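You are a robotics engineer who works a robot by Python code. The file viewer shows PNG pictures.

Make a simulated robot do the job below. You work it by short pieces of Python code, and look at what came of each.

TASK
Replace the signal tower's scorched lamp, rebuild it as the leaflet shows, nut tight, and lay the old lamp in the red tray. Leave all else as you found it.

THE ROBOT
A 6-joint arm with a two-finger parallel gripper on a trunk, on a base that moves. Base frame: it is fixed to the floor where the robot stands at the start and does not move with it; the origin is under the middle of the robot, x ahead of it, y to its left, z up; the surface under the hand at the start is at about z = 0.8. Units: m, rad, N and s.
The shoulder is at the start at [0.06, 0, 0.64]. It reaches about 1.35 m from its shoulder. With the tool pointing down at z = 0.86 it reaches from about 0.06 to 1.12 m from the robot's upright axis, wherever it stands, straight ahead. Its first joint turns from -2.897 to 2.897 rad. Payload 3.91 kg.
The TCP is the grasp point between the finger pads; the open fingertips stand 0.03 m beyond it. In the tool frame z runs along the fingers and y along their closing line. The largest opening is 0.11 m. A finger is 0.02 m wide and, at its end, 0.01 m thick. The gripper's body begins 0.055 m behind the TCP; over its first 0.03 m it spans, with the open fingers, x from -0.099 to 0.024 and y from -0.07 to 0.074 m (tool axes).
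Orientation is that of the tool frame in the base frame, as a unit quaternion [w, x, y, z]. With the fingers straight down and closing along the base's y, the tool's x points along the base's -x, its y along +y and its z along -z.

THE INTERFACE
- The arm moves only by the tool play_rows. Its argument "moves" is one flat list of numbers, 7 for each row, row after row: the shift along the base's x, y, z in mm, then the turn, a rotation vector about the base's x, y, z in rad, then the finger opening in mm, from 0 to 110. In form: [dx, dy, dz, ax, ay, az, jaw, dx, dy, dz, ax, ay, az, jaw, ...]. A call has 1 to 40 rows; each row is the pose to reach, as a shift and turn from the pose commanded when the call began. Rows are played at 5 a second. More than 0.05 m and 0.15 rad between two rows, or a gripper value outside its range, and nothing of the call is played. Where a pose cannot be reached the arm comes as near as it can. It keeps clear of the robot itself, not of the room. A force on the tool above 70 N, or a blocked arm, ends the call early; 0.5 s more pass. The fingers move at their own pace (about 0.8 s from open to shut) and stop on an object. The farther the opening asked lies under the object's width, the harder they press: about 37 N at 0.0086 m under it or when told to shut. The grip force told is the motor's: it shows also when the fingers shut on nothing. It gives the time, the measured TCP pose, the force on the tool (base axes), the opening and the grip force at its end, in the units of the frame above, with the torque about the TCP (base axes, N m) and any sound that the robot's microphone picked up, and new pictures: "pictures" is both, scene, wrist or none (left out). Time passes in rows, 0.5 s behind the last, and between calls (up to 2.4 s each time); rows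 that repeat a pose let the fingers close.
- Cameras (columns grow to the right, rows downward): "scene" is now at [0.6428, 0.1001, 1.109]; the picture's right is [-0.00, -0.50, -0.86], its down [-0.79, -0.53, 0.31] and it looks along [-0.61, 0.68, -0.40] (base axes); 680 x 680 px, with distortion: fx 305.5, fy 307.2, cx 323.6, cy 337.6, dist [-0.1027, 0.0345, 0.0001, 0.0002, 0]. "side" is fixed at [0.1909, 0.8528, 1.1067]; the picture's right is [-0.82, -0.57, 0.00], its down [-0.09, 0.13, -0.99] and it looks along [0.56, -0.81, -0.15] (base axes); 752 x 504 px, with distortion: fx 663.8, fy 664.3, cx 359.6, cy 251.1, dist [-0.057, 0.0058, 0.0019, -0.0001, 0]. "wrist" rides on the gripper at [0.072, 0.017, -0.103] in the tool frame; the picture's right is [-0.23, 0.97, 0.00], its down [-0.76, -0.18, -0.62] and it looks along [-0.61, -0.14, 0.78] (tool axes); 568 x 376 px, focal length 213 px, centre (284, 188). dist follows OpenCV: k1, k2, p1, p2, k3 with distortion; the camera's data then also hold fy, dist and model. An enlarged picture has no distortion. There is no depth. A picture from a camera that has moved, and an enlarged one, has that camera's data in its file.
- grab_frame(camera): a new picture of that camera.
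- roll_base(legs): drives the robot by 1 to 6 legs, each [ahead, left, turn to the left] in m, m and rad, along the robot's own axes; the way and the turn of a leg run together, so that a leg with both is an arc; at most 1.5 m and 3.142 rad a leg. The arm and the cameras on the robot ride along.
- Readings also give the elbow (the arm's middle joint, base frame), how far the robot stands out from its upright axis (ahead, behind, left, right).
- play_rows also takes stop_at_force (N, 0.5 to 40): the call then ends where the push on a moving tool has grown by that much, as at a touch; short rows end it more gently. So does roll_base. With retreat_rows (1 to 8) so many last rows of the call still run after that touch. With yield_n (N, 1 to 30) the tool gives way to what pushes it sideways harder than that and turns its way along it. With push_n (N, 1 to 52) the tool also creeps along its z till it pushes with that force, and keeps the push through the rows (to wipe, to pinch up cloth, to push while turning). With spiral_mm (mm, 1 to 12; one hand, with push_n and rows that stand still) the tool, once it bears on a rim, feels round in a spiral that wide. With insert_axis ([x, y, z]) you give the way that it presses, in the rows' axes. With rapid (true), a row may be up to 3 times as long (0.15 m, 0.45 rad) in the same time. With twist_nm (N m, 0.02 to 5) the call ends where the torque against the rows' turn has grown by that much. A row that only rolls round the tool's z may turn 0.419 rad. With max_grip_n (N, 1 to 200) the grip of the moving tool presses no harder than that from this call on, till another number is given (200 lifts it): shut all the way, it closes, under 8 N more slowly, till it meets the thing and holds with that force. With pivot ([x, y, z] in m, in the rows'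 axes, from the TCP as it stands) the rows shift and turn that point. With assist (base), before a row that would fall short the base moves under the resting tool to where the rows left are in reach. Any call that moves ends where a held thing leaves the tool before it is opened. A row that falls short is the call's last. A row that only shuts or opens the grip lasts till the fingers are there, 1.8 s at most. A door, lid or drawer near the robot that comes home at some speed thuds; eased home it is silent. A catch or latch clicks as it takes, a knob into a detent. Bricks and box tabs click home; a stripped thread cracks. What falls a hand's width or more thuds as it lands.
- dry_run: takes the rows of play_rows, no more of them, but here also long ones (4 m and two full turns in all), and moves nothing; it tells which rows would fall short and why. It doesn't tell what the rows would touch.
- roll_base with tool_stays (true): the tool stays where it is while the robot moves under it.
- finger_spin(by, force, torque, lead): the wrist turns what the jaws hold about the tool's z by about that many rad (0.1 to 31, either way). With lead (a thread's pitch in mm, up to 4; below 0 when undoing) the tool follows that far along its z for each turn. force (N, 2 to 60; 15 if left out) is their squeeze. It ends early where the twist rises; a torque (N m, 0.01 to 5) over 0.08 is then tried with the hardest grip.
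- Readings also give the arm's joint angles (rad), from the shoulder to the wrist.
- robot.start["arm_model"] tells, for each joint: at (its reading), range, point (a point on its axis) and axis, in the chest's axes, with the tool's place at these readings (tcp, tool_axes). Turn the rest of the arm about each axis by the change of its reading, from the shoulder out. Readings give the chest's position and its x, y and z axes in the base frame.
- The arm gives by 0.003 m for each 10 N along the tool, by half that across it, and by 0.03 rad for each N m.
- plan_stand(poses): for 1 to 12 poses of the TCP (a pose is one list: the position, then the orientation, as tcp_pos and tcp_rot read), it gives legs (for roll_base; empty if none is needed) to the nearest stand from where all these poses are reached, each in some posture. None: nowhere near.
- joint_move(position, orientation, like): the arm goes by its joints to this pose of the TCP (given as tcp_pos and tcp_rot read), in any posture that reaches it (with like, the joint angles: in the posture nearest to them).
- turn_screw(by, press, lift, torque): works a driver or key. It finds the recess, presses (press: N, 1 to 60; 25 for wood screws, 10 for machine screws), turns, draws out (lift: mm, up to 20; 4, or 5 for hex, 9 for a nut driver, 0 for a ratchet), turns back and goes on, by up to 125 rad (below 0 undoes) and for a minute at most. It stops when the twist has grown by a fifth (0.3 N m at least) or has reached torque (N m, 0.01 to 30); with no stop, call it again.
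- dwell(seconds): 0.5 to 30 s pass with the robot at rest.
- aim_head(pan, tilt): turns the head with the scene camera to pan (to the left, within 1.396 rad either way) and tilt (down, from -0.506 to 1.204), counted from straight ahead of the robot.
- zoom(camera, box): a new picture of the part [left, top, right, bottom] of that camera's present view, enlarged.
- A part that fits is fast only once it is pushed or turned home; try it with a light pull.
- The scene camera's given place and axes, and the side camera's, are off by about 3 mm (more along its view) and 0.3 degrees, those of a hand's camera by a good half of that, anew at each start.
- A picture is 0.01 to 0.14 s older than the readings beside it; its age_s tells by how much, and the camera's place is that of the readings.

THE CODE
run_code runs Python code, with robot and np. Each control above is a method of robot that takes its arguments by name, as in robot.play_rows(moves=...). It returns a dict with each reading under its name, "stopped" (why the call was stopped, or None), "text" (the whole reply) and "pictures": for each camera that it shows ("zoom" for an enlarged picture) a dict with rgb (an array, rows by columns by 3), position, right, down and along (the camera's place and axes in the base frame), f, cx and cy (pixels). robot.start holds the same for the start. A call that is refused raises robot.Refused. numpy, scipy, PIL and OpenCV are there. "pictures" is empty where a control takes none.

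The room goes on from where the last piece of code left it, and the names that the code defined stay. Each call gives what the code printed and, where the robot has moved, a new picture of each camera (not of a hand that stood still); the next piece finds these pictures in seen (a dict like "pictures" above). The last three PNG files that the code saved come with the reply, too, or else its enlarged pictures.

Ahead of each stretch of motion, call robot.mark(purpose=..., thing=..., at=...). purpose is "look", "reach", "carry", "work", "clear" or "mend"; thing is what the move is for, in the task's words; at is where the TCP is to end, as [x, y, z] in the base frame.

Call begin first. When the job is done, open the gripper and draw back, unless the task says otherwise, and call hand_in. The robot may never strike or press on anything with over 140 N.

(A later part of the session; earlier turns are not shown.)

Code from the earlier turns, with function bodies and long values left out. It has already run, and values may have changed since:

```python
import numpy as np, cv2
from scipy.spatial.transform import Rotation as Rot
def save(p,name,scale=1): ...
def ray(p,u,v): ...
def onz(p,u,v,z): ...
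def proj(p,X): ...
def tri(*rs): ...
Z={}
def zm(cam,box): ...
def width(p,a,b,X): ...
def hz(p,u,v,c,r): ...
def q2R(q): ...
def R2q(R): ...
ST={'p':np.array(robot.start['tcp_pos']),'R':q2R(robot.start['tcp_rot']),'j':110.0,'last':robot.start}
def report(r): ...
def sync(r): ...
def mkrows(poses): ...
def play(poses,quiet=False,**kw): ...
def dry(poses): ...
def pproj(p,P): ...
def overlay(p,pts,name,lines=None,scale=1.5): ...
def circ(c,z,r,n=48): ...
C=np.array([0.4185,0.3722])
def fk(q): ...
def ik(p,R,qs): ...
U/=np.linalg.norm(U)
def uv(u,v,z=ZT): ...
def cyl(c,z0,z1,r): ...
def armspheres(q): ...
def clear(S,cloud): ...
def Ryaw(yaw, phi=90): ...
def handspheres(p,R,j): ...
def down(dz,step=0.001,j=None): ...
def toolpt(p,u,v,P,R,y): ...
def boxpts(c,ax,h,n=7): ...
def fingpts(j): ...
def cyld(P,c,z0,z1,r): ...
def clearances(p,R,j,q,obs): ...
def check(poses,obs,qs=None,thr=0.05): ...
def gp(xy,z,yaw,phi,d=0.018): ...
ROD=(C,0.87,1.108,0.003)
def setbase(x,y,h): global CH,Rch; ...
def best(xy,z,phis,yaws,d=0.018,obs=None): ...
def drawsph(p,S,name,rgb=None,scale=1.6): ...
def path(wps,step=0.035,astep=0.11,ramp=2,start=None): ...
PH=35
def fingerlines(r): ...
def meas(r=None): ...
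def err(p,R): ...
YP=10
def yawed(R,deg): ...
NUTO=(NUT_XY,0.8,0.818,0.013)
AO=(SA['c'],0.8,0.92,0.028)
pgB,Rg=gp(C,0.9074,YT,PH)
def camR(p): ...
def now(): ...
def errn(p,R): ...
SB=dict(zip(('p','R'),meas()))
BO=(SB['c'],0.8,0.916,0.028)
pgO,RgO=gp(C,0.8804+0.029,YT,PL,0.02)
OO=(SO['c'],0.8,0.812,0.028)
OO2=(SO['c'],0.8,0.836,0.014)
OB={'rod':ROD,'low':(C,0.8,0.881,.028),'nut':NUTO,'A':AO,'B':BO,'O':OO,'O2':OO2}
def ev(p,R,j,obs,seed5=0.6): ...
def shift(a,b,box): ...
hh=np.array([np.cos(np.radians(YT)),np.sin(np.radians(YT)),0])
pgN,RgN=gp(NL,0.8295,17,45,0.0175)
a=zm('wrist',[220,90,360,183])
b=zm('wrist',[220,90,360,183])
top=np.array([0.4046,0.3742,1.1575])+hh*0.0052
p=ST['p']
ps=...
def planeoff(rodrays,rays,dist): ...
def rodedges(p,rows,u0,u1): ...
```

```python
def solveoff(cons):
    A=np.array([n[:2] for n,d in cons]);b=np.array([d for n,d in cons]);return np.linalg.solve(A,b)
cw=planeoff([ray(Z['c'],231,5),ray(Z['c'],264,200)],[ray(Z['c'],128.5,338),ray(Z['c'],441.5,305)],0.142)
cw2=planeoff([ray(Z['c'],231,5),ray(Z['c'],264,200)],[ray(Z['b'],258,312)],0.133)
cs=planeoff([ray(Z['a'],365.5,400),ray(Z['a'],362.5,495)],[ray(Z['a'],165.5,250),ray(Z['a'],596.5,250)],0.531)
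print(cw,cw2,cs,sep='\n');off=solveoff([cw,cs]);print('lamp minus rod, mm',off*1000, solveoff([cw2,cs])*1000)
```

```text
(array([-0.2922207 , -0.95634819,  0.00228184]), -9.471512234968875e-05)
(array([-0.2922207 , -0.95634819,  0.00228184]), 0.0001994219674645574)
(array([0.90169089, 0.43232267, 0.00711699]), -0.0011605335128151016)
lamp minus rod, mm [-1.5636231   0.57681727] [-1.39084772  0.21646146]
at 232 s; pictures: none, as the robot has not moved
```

```python
r=play(path([(ST['p']+[0.0015,-0.00045,-0.004],None,0)],step=0.002,ramp=0));errn(top,RgO)
Z['a']=zm('side',[405,100,530,184]);Z['c']=zm('wrist',[215,30,335,130])
print(rodedges(Z['c'],[5,100,150,200],200,300),rodedges(Z['c'],[335],110,150),rodedges(Z['c'],[305],420,460))
print(rodedges(Z['a'],[270,285],130,620))
```

```text
t 233.4 stopped None tcp [0.4119, 0.374, 1.1537] rot [0.38, 0.078, 0.921, -0.03] F [0.1, -0.8, -0.1] T [-0.01, 0.0, 0.0] w 0.0233 gf 28.4 q [-0.375, -0.433, 0.0, 1.899, -0.443, 1.016, 0.651]
  > joints allow a turn about the tool's z of: [2.269, -3.665]
now [0.4111 0.3728 1.1541] err mm [ 1.4 -0.5 -3.4] rot mrad [2.7 1.9 4.4]
[(5, [(219, 24), (249, 20)]), (100, [(233, 40), (267, 49)]), (150, [(242, 42), (275, 48)]), (200, [(250, 42), (284, 55)])] [(335, [(127, 13), (130, 9), (142, 23)])] [(305, [(434, 21), (440, 39)])]
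[(270, [(159, 6), (587, 18)]), (285, [(159, 5), (586, 20)])]
at 233 s; pictures: scene, wrist, side, 220_zoom.png, 221_zoom.png
```

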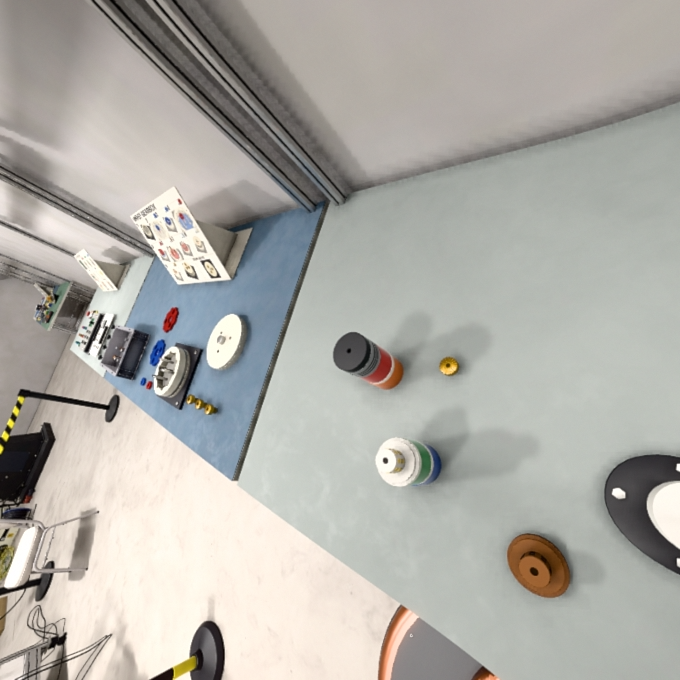

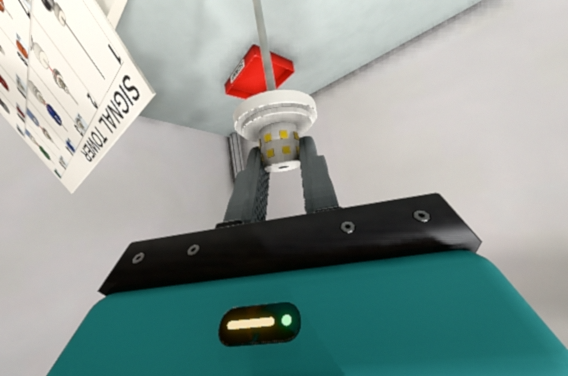

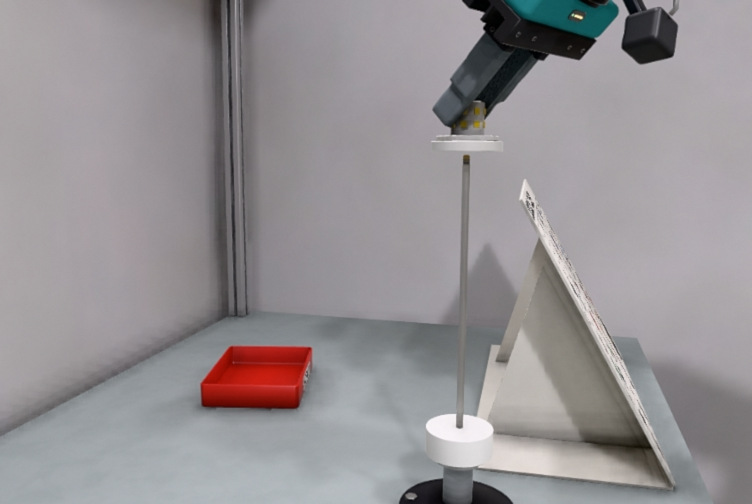

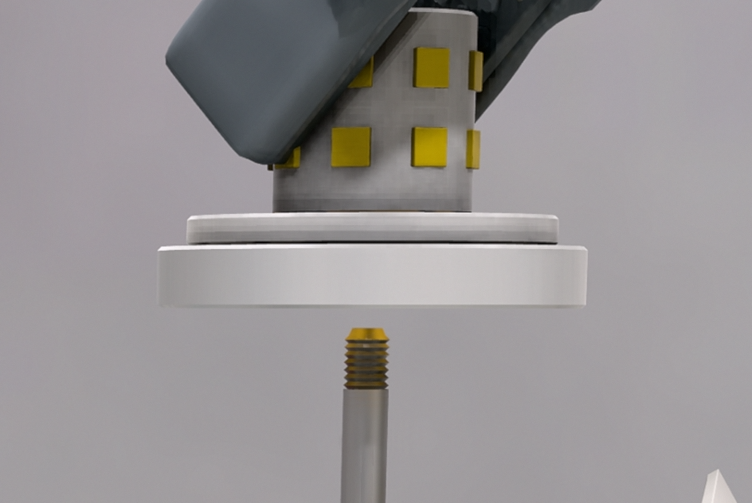

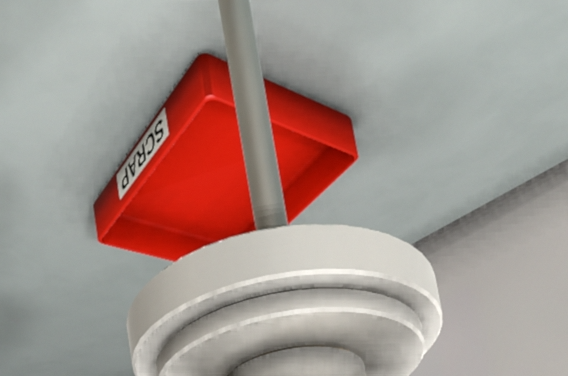

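```python
p=ST['p'].copy();zt=p[2]
ps=[(p+[0.00025,0.0004,-0.0015*(i+1)],ST['R'],0) for i in range(5)]+[(p+[0.00025,0.0004,-0.0075-0.004*(i+1)],ST['R'],0) for i in range(4)]
r=play(ps,stop_at_force=5)
Z['a']=zm('side',[405,100,530,184])
if not r['stopped']:
    r=play(path([(np.r_[ST['p'][:2],zt-0.2272+0.008],None,0)],step=0.014,ramp=3))
    Z['a2']=zm('side',[395,375,525,462]);Z['b']=zm('wrist',[220,90,360,183])
```

```text
t 235.8 stopped None tcp [0.4101, 0.3732, 1.1305] rot [0.38, 0.078, 0.921, -0.03] F [0.1, 0.8, -0.9] T [0.02, -0.02, -0.01] w 0.0233 gf 28.7 q [-0.377, -0.438, 0.0, 1.946, -0.456, 0.979, 0.674]
  > joints allow a turn about the tool's z of: [2.269, -3.665]
t 239.7 stopped None tcp [0.4098, 0.3725, 0.9349] rot [0.38, 0.078, 0.921, -0.03] F [0.5, 0.2, -0.4] T [-0.01, 0.01, 0.02] w 0.0233 gf 27.9 q [-0.377, -0.428, 0.0, 2.299, -0.632, 0.665, 0.93]
  > joints allow a turn about the tool's z of: [2.094, -3.84]
at 240 s; pictures: scene, wrist, side, 224_zoom.png, 226_zoom.png, 227_zoom.png
```

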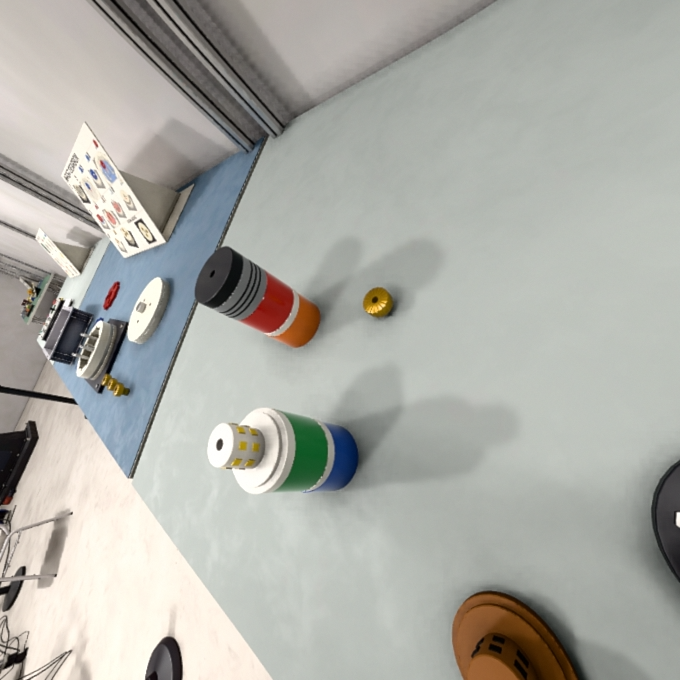

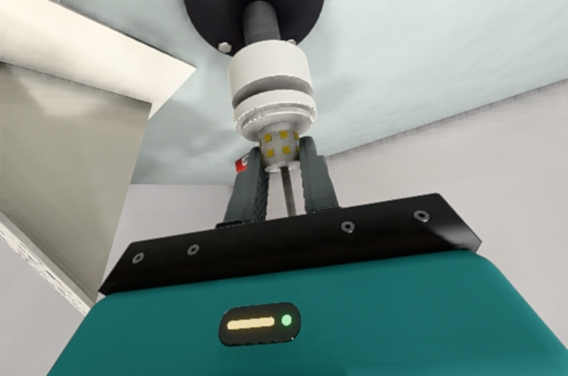

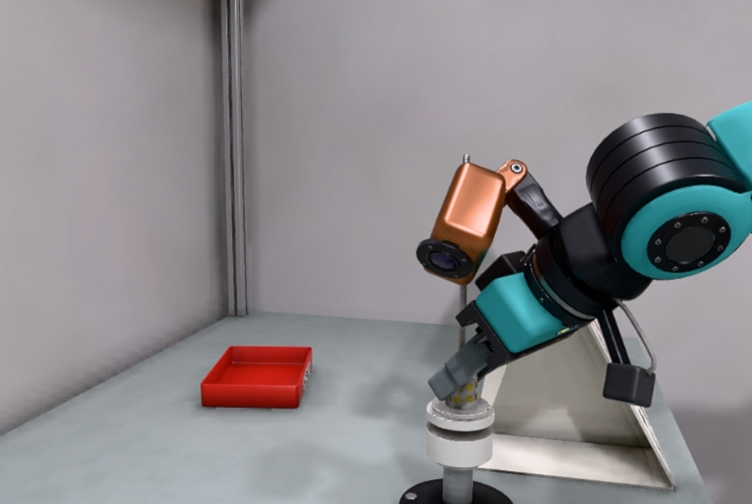

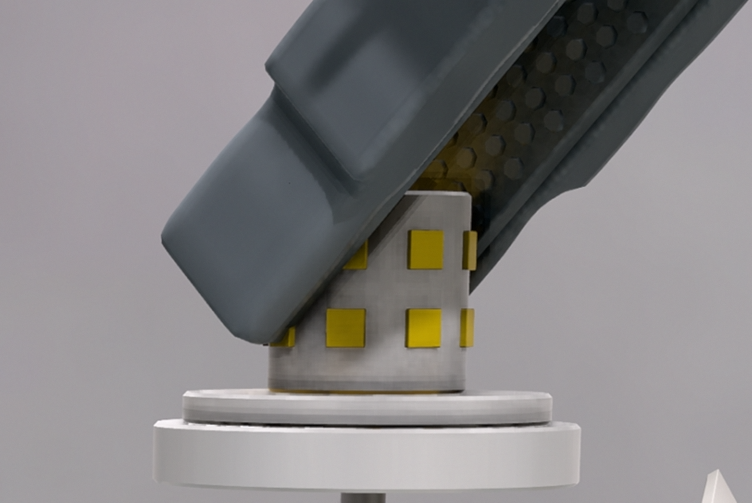

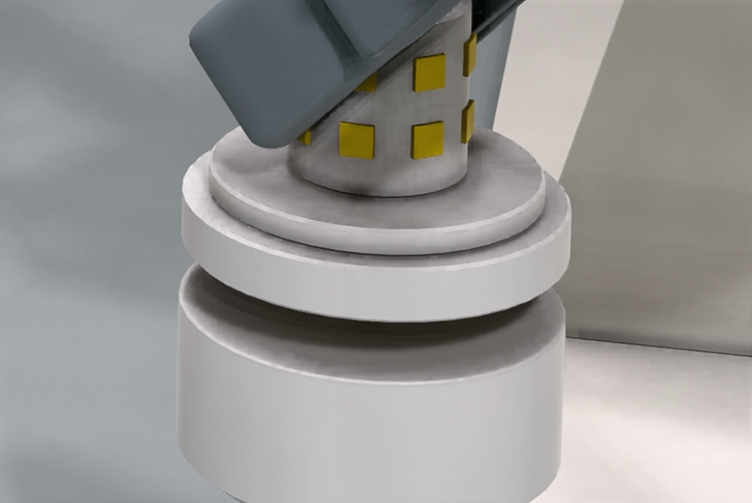

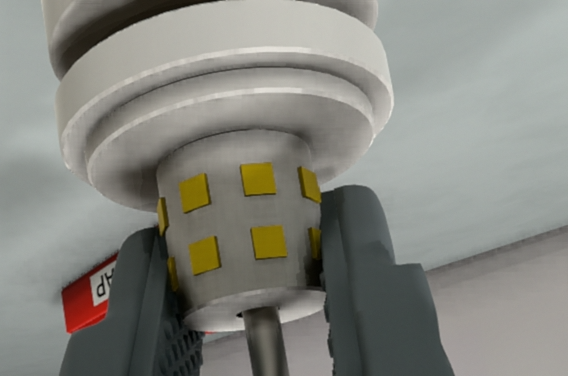

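```python
r=play(down(0.013),stop_at_force=5)
Z['a2']=zm('side',[395,375,525,462]);Z['b']=zm('wrist',[215,60,355,153])
```

```text
t 242.6 stopped stopped in row 12: the force on the tool changed by as much as was asked; the commanded pose now lies on the row's line, as far along as the tool got tcp [0.4102, 0.3727, 0.9252] rot [0.379, 0.078, 0.921, -0.031] F [0.5, 0.0, 1.4] T [-0.02, -0.01, 0.02] w 0.0233 gf 28.2 q [-0.377, -0.422, 0.0, 2.311, -0.646, 0.651, 0.948]
  > joints allow a turn about the tool's z of: [1.92, -3.84]
  > stopped in row 12: the force on the tool changed by as much as was asked; the commanded pose now lies on the row's line, as far along as the tool got
at 243 s; pictures: scene, wrist, side, 230_zoom.png, 231_zoom.png
```

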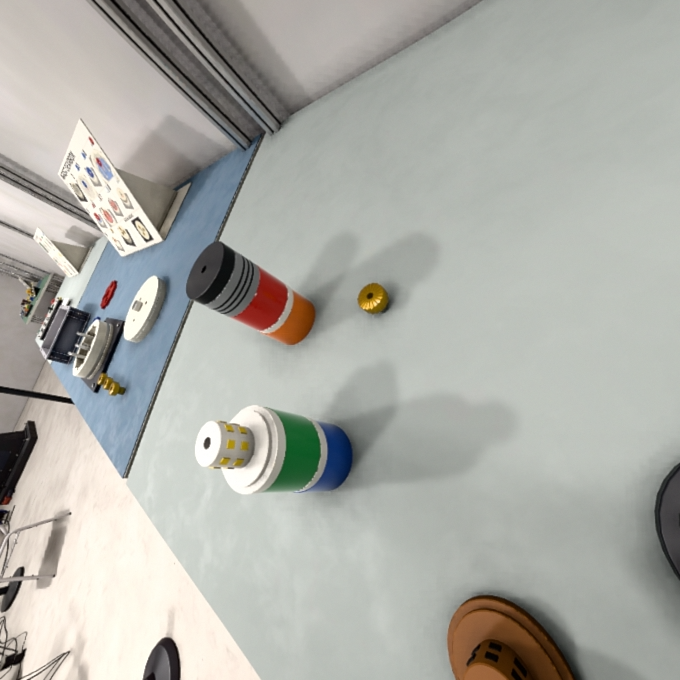

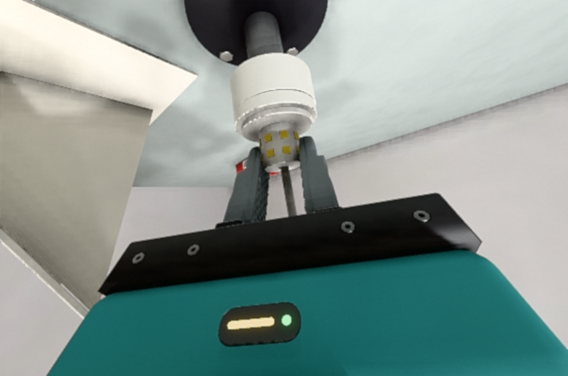

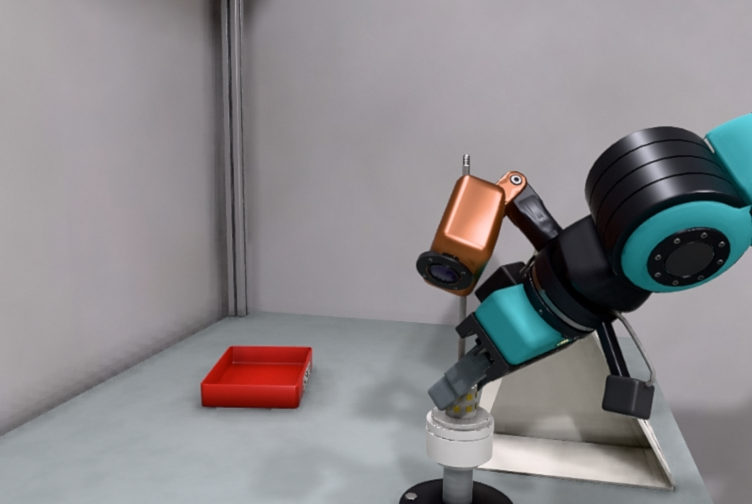

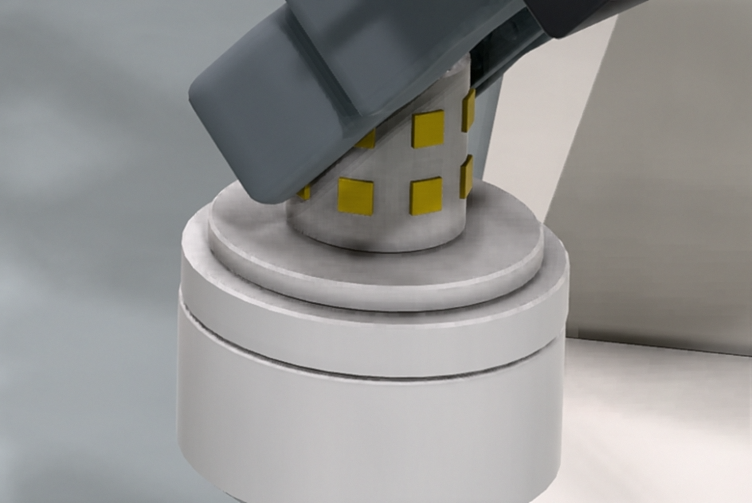

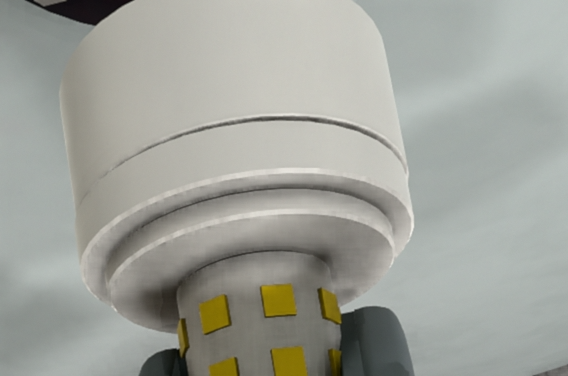

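```python
OB={'rod':ROD,'low':(C,0.8,0.892,.028),'col':(C,0.8,0.919,.014),'nut':NUTO,'A':AO,'B':BO,'O':OO,'O2':OO2}
RBs=Ryaw(YP,PH);hB=RBs.apply([0,0,1]);pBs=SB['p'].copy();pBs[2]=0.8305
p=ST['p'];ho=ST['R'].apply([0,0,1])
ps=path([(p-ho*0.05,None,60),(p-ho*0.07+[-0.04,0.04,-0.005],Ryaw(-5,42),80),(pBs-hB*0.10+[0.01,-0.05,0.03],Ryaw(6,37),88),(pBs-hB*0.07,RBs,88),(pBs-hB*0.035,RBs,86)],step=0.03,start=(p,ST['R'],48))
check(ps,OB);dry(ps)
```

```text
rows 16 ikerr 0.0000 {'hand-leaf': (0.049, 0), 'hand-table': (0.033, 15), 'fing-table': (0.025, 15), 'hand-rod': (0.014, 0), 'fing-rod': (0.02, 0), 'fing-low': (0.012, 0), 'fing-col': (0.009, 0), 'hand-B': (0.041, 15), 'fing-B': (0.016, 15)} qend [-1.12 -0.39  0.    2.49 -1.21  0.79  1.75] min|q5| 0.67 max dq 0.10
every row is in reach
at 243 s; pictures: scene, wrist, side
```

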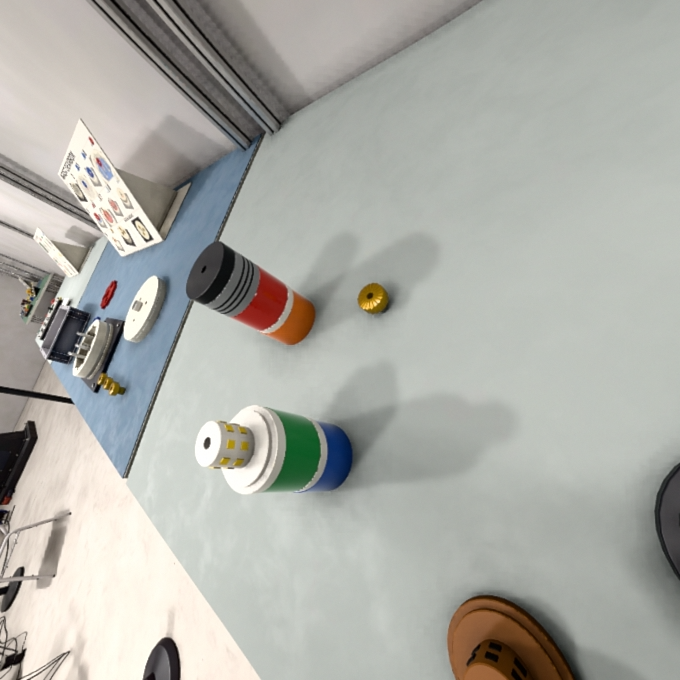

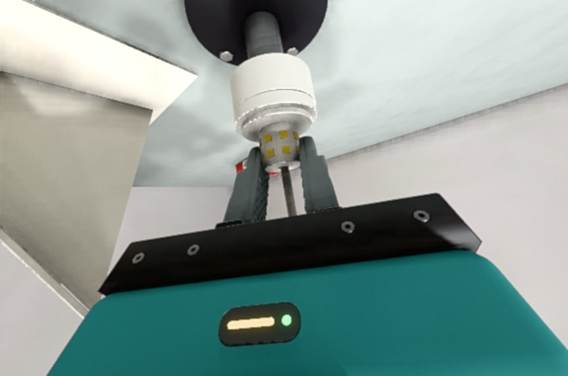

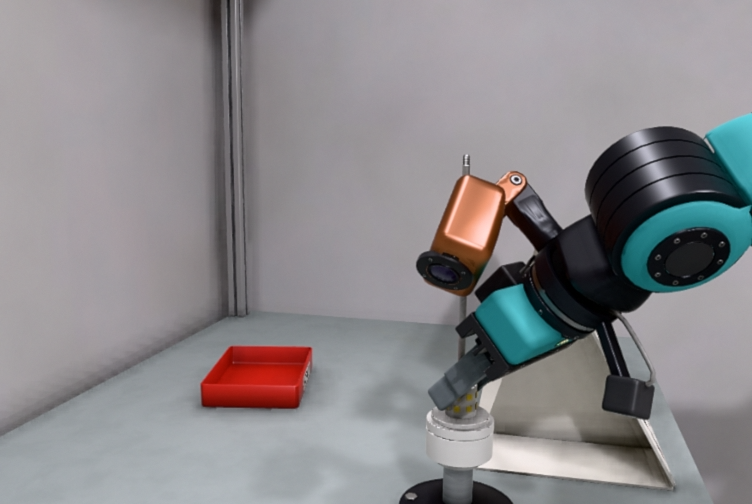

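```python
robot.mark(purpose='clear',thing='new lamp',at=(p-ho*0.05).tolist())
r=play([(ST['p'],ST['R'],48)],quiet=True)
robot.mark(purpose='reach',thing='blue lens with the parts above it',at=pBs.tolist())
r=play(ps);err(ST['p'],ST['R']);pn,Rn=errn(ST['p'],ST['R'])
Z['a2']=zm('side',[395,375,525,462]);Z['b']=zm('wrist',[160,60,400,220])
L=fingerlines(r)+[circ(SB['c'],z,.028) for z in (0.8,0.836,0.844)]
overlay(Z['b'],[],'ob.png',L,2);save(Z['a2'],'a2.png')
```

```text
t 246.9 stopped None tcp [0.2618, 0.5874, 0.8511] rot [0.459, -0.075, 0.884, 0.039] F [-0.2, -0.5, -0.3] T [0.0, -0.01, 0.01] w 0.0866 gf 0.1 q [-1.121, -0.384, 0.0, 2.485, -1.206, 0.794, 1.749]
  > joints allow a turn about the tool's z of: [1.222, -4.712]
err mm [ 1.2 -0.2  0.5] rot mrad [-0.3  2.1 -5.2]
now [0.2617 0.5891 0.8513] err mm [1.2 1.6 0.7] rot mrad [-1.3 -0.2 -5.4]
at 247 s; pictures: scene, wrist, side, ob.png, a2.png
```

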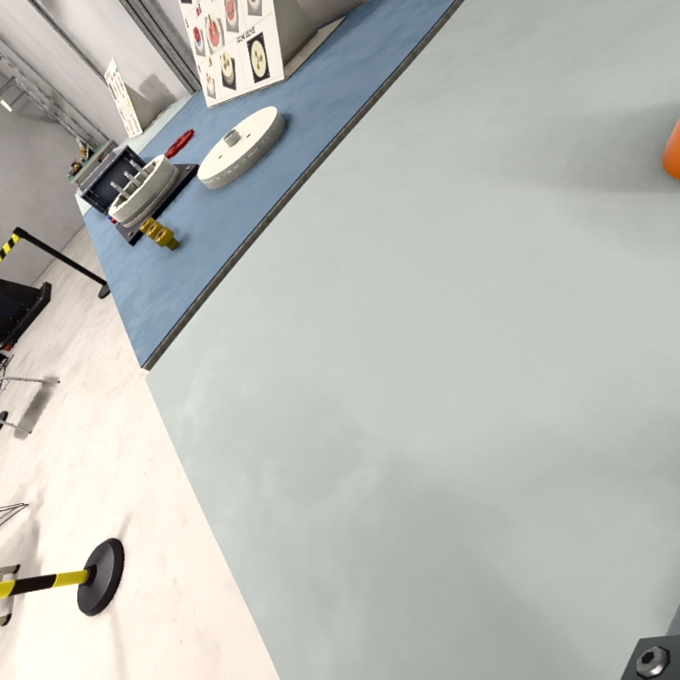

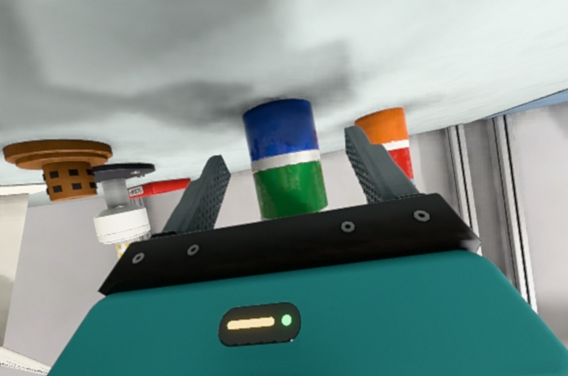

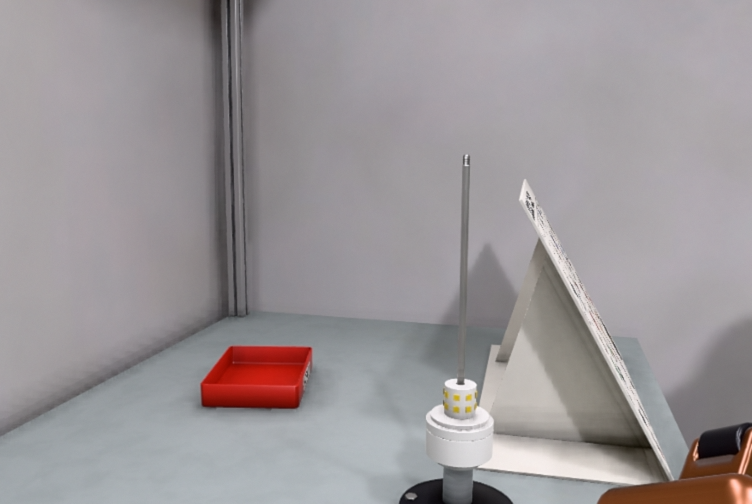

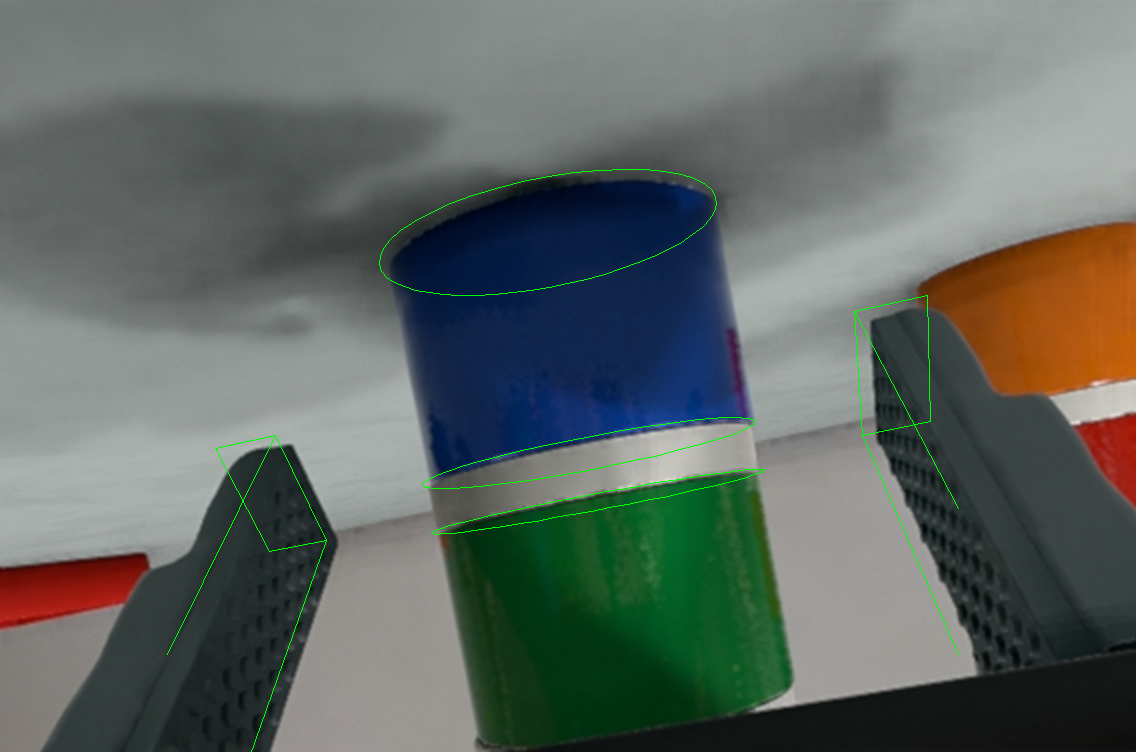

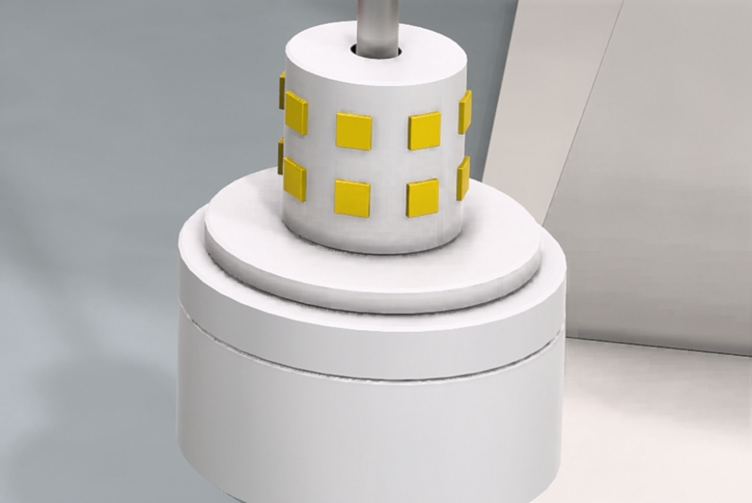

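```python
ST['p']=np.array([0.2617,0.5885,0.8512])
r=play(path([(pBs,RBs,72)],step=0.009,ramp=2));err(pBs,RBs);errn(pBs,RBs)
Z['b']=zm('wrist',[160,60,400,220])
def blue(p):
    h=cv2.cvtColor(p['rgb'],cv2.COLOR_RGB2HSV);return (h[...,0]>100)&(h[...,0]<130)&(h[...,1]>120)
def orange(p):
    h=cv2.cvtColor(p['rgb'],cv2.COLOR_RGB2HSV);return (h[...,0]>5)&(h[...,0]<22)&(h[...,1]>140)
def blob(m):
    m=cv2.morphologyEx(m.astype(np.uint8),cv2.MORPH_CLOSE,np.ones((5,5)));n,l,s,c=cv2.connectedComponentsWithStats(m);i=1+np.argmax(s[1:,4]);return c[i].round(1),s[i]
print(blob(blue(Z['b'])),blob(blue(Z['B_top_w'])),blob(blue(Z['B_rel'])))
save(np.hstack([Z['b']['rgb'],Z['B_top_w']['rgb']]),'cmp.png')
```

```text
t 248.4 stopped None tcp [0.2876, 0.5926, 0.832] rot [0.458, -0.076, 0.885, 0.039] F [0.9, -0.2, 0.1] T [0.01, 0.01, 0.01] w 0.0716 gf 0.0 q [-1.054, -0.33, 0.0, 2.491, -1.279, 0.719, 1.799]
  > joints allow a turn about the tool's z of: [1.047, -4.712]
err mm [-1.2  0.1  1.5] rot mrad [-1.4  4.7 -3.5]
now [0.2887 0.5922 0.8325] err mm [-0.1 -0.3  2. ] rot mrad [ 0.8  2.1 -3.3]
(array([284.4, 219.1]), array([  179,   136,   209,   172, 27668], dtype=int32)) (array([285.9, 228.7]), array([  173,   141,   232,   188, 30880], dtype=int32)) (array([286.2, 224.2]), array([  181,   141,   211,   173, 27898], dtype=int32))
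at 248 s; pictures: scene, wrist, side, cmp.png
```

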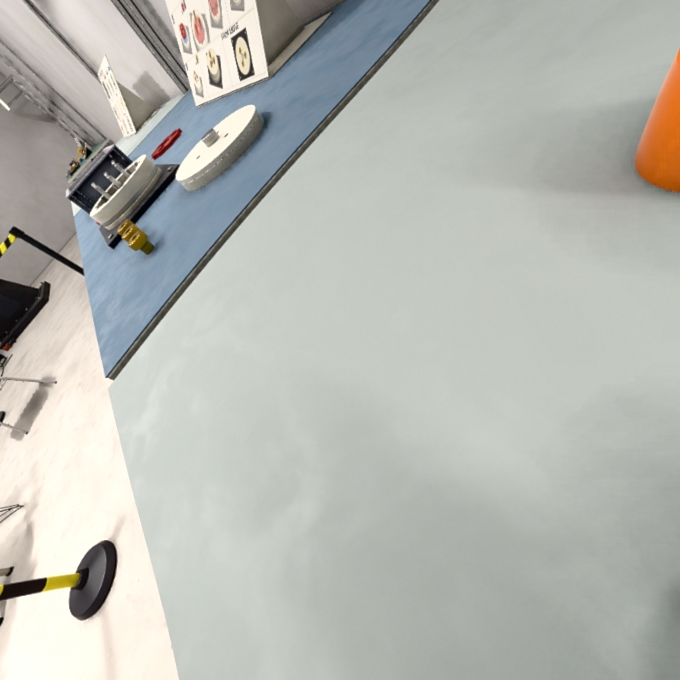

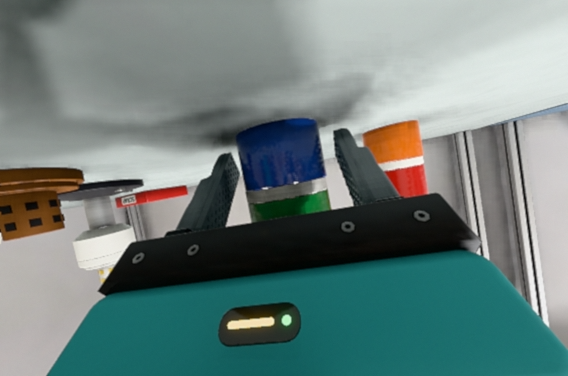

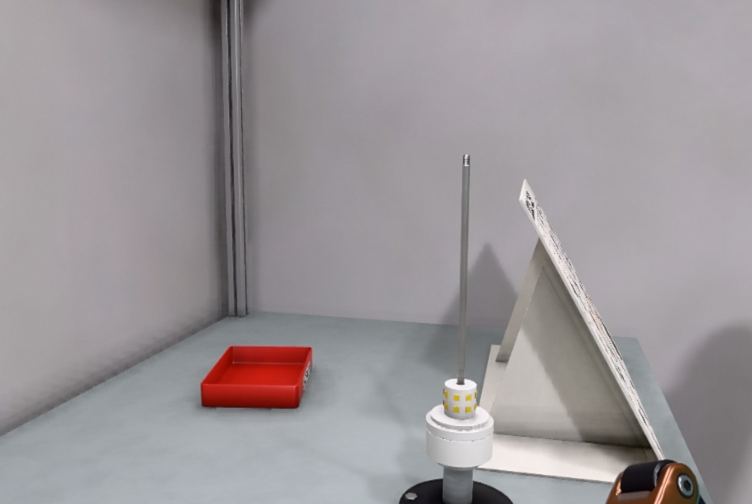

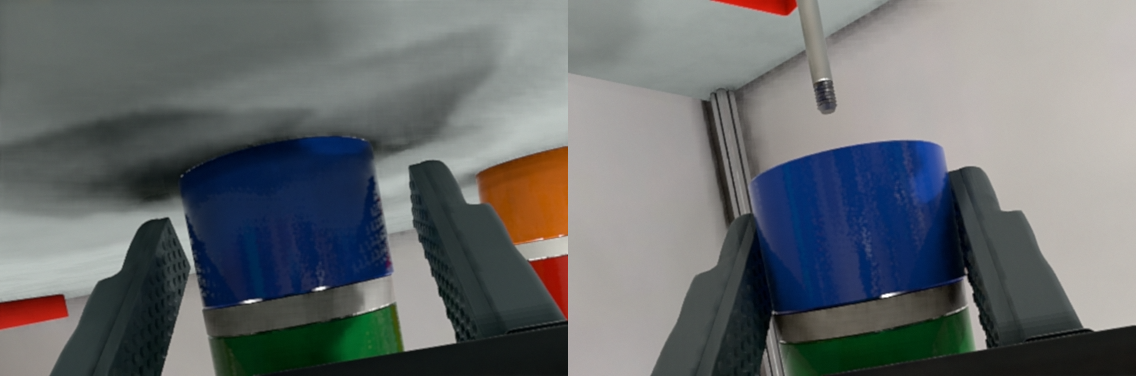

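```python
p=ST['p']+[0,0,-0.002]
r=play([(p,ST['R'],64)],quiet=True)
robot.mark(purpose='carry',thing='blue lens with the parts above it',at=pgB.tolist())
r=play([(p,ST['R'],0)],max_grip_n=32);errn(pBs,RBs)
Z['B_g']=zm('wrist',[160,60,400,220])
topB=np.array([0.4052,0.3752,1.1525-0.006])
ps=path([(p+[0,0,0.10],None,0),(p+[0.01,-0.02,0.24],Ryaw(6,PH),0),([0.36,0.46,1.158],Ryaw(-3,PH),0),(topB+[-0.004,0.012,0.01],Ryaw(-9.5,PH),0),(topB,Rg,0)],step=0.014,ramp=5)
OB2={k:v for k,v in OB.items() if k!='B'}
check(ps[::2]+ps[-1:],OB2);print(len(ps))
gap=[(round(float(np.linalg.norm((pp+RR.apply([0,0,.016]))[:2]-C)),3),round(pp[2]-0.030,3)) for pp,RR,_ in ps[-16:]];print(gap)
```

```text
t 250.1 stopped None tcp [0.2874, 0.5923, 0.8295] rot [0.462, -0.075, 0.883, 0.039] F [-0.2, -0.3, -0.6] T [-0.02, -0.08, 0.03] w 0.0547 gf 29.1 q [-1.056, -0.326, 0.0, 2.496, -1.302, 0.721, 1.826]
  > mean force: [0.13, -0.01, 0.07]
  > joints allow a turn about the tool's z of: [1.047, -4.712]
now [0.2889 0.5925 0.8295] err mm [ 0.1 -0.  -1. ] rot mrad [ 1.6 -6.8 -3.3]
rows 22 ikerr 0.0000 {'hand-table': (0.014, 0), 'fing-table': (0.005, 0), 'fing-rod': (0.013, 21)} qend [-0.43 -0.48  0.    2.   -0.65  0.87  0.83] min|q5| 0.71 max dq 0.08
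42
[(0.165, np.float64(1.105)), (0.153, np.float64(1.112)), (0.14, np.float64(1.118)), (0.128, np.float64(1.123)), (0.114, np.float64(1.126)), (0.101, np.float64(1.128)), (0.087, np.float64(1.128)), (0.073, np.float64(1.128)), (0.059, np.float64(1.128)), (0.045, np.float64(1.128)), (0.031, np.float64(1.127)), (0.02, np.float64(1.127)), (0.011, np.float64(1.126)), (0.006, np.float64(1.121)), (0.002, np.float64(1.118)), (0.001, np.float64(1.117))]
at 250 s; pictures: scene, wrist, side, 248_zoom.png
```

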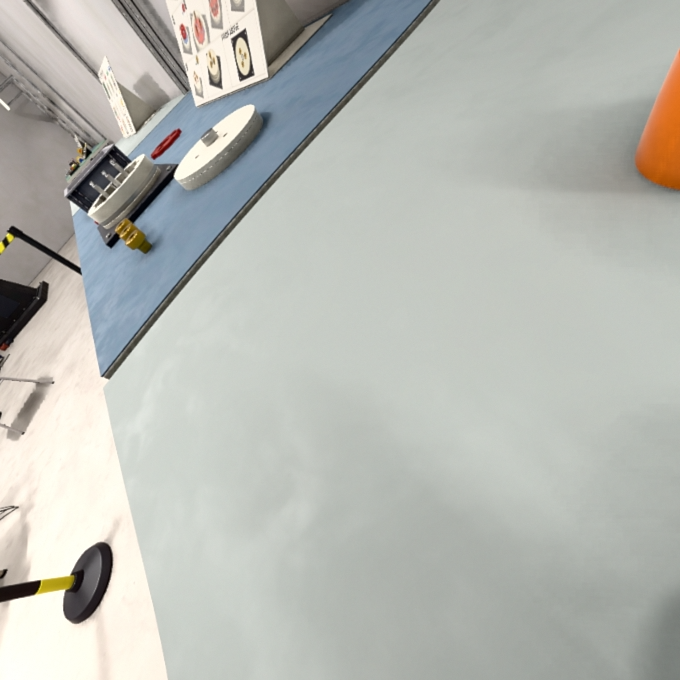

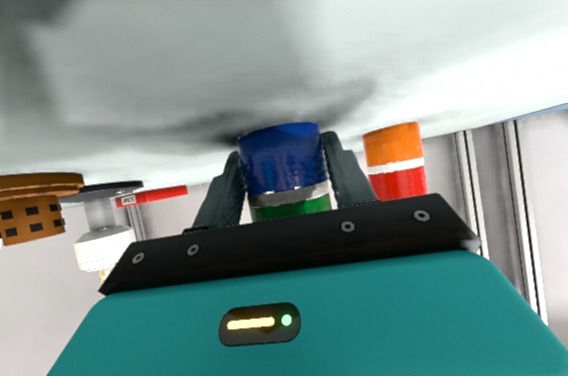

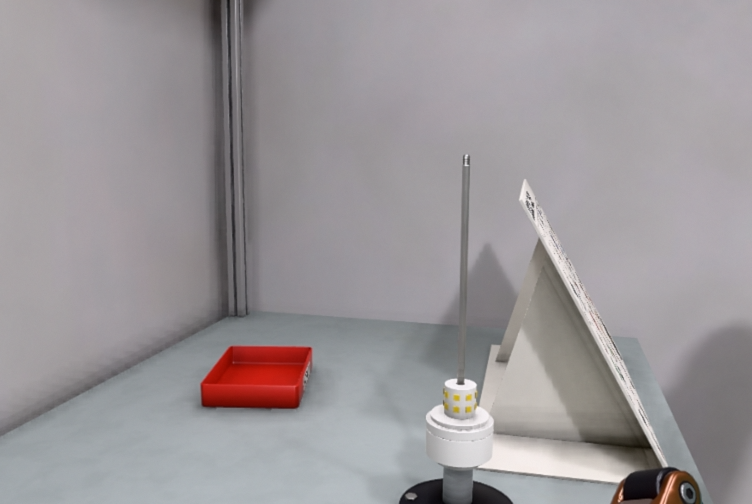

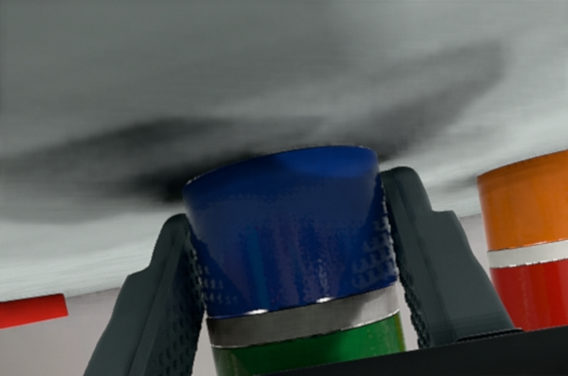

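```python
ps=path([(p+[0,0,0.10],None,0),(p+[0.01,-0.02,0.235],Ryaw(6,PH),0),([0.35,0.47,1.15],Ryaw(-3,PH),0),(topB+[-0.03,0.045,0.008],Ryaw(-8,PH),0)],step=0.015,ramp=5);print(len(ps))
r=play(ps);err(ST['p'],ST['R'])
Z['a']=zm('side',[370,0,600,220]);Z['b']=zm('wrist',[160,60,400,220])
print(blob(blue(Z['B_g'])),blob(blue(Z['b'])))
```

```text
35
t 257.5 stopped None tcp [0.3738, 0.4183, 1.1552] rot [0.46, 0.064, 0.885, -0.034] F [0.1, -0.2, -2.1] T [0.0, 0.01, 0.03] w 0.0547 gf 28.4 q [-0.597, -0.492, 0.0, 1.983, -0.728, 0.979, 0.941]
  > joints allow a turn about the tool's z of: [1.92, -3.84]
err mm [-1.4 -1.9  0.7] rot mrad [-1.1  1.3 -5.4]
(array([286.1, 232.4]), array([  173,   146,   232,   183, 30250], dtype=int32)) (array([286.2, 234.1]), array([  173,   146,   232,   184, 30923], dtype=int32))
at 258 s; pictures: scene, wrist, side, 251_zoom.png, 252_zoom.png
```

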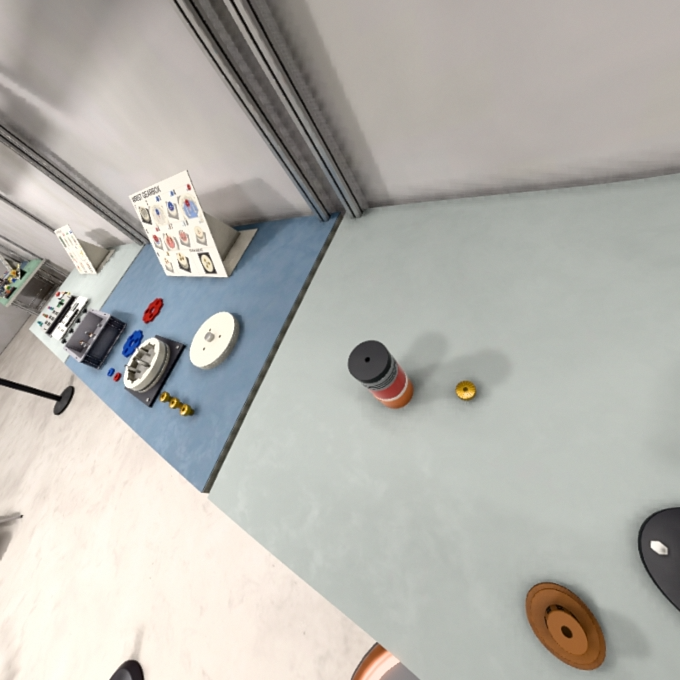

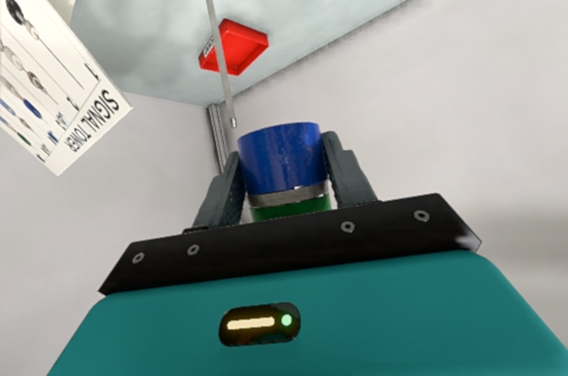

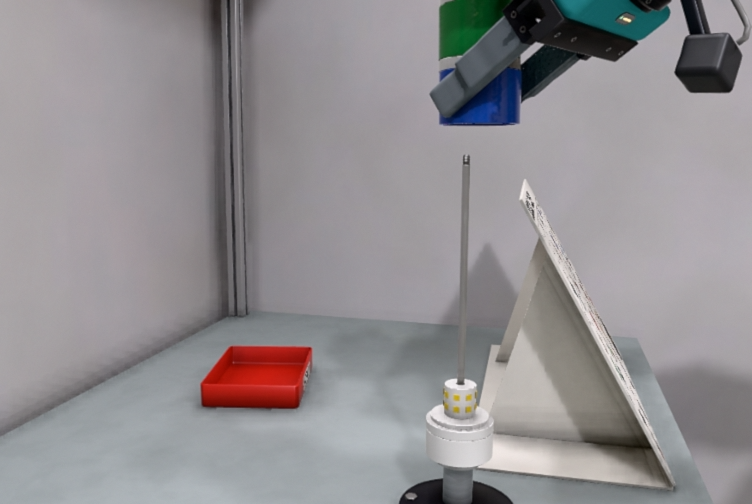

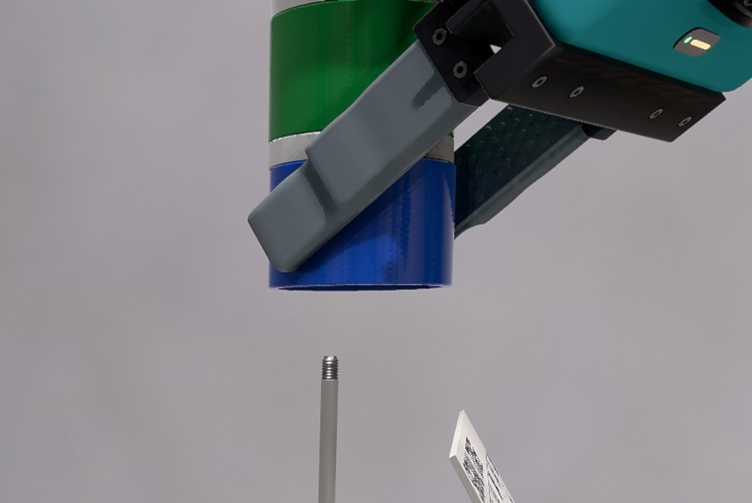

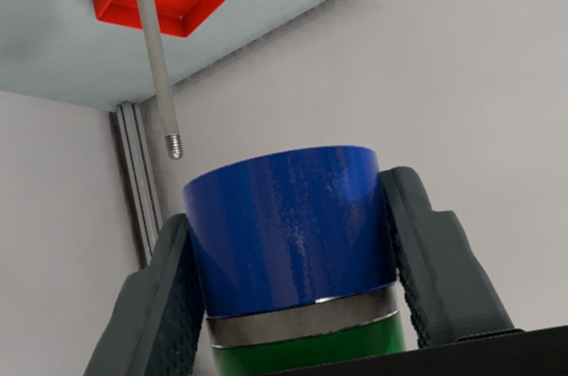

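```python
ST['p']=ST['p']+[-0.0007,-0.001,0.0003]
xy=np.array([0.4052,0.3750])
ps=path([(np.r_[xy+[-0.002,0.003],1.147],Rg,0),(np.r_[xy,1.105],Rg,0)],step=0.012,ramp=3)
r=play(ps);err(ST['p'],ST['R']);errn(ST['p'],ST['R'])
Z['a']=zm('side',[385,105,545,212]);Z['b']=zm('wrist',[200,85,380,225]);Z['a3']=zm('side',[385,40,545,147])
save(Z['a'],'a.png',1.5);save(Z['b'],'b.png',2.2);save(Z['a3'],'a3.png',1.5)
```

```text
t 260.1 stopped None tcp [0.4048, 0.376, 1.1066] rot [0.462, 0.079, 0.882, -0.042] F [-0.4, 0.2, -1.8] T [0.0, -0.01, -0.01] w 0.0547 gf 28.9 q [-0.438, -0.487, 0.0, 2.073, -0.705, 0.826, 0.908]
  > joints allow a turn about the tool's z of: [2.094, -3.84]
err mm [-0.4  1.   1.6] rot mrad [-2.  -4.9 -4.7]
now [0.4065 0.3756 1.1062] err mm [1.3 0.6 1.2] rot mrad [-1.9 -7.7 -4.3]
at 260 s; pictures: scene, wrist, side, a.png, b.png, a3.png
```

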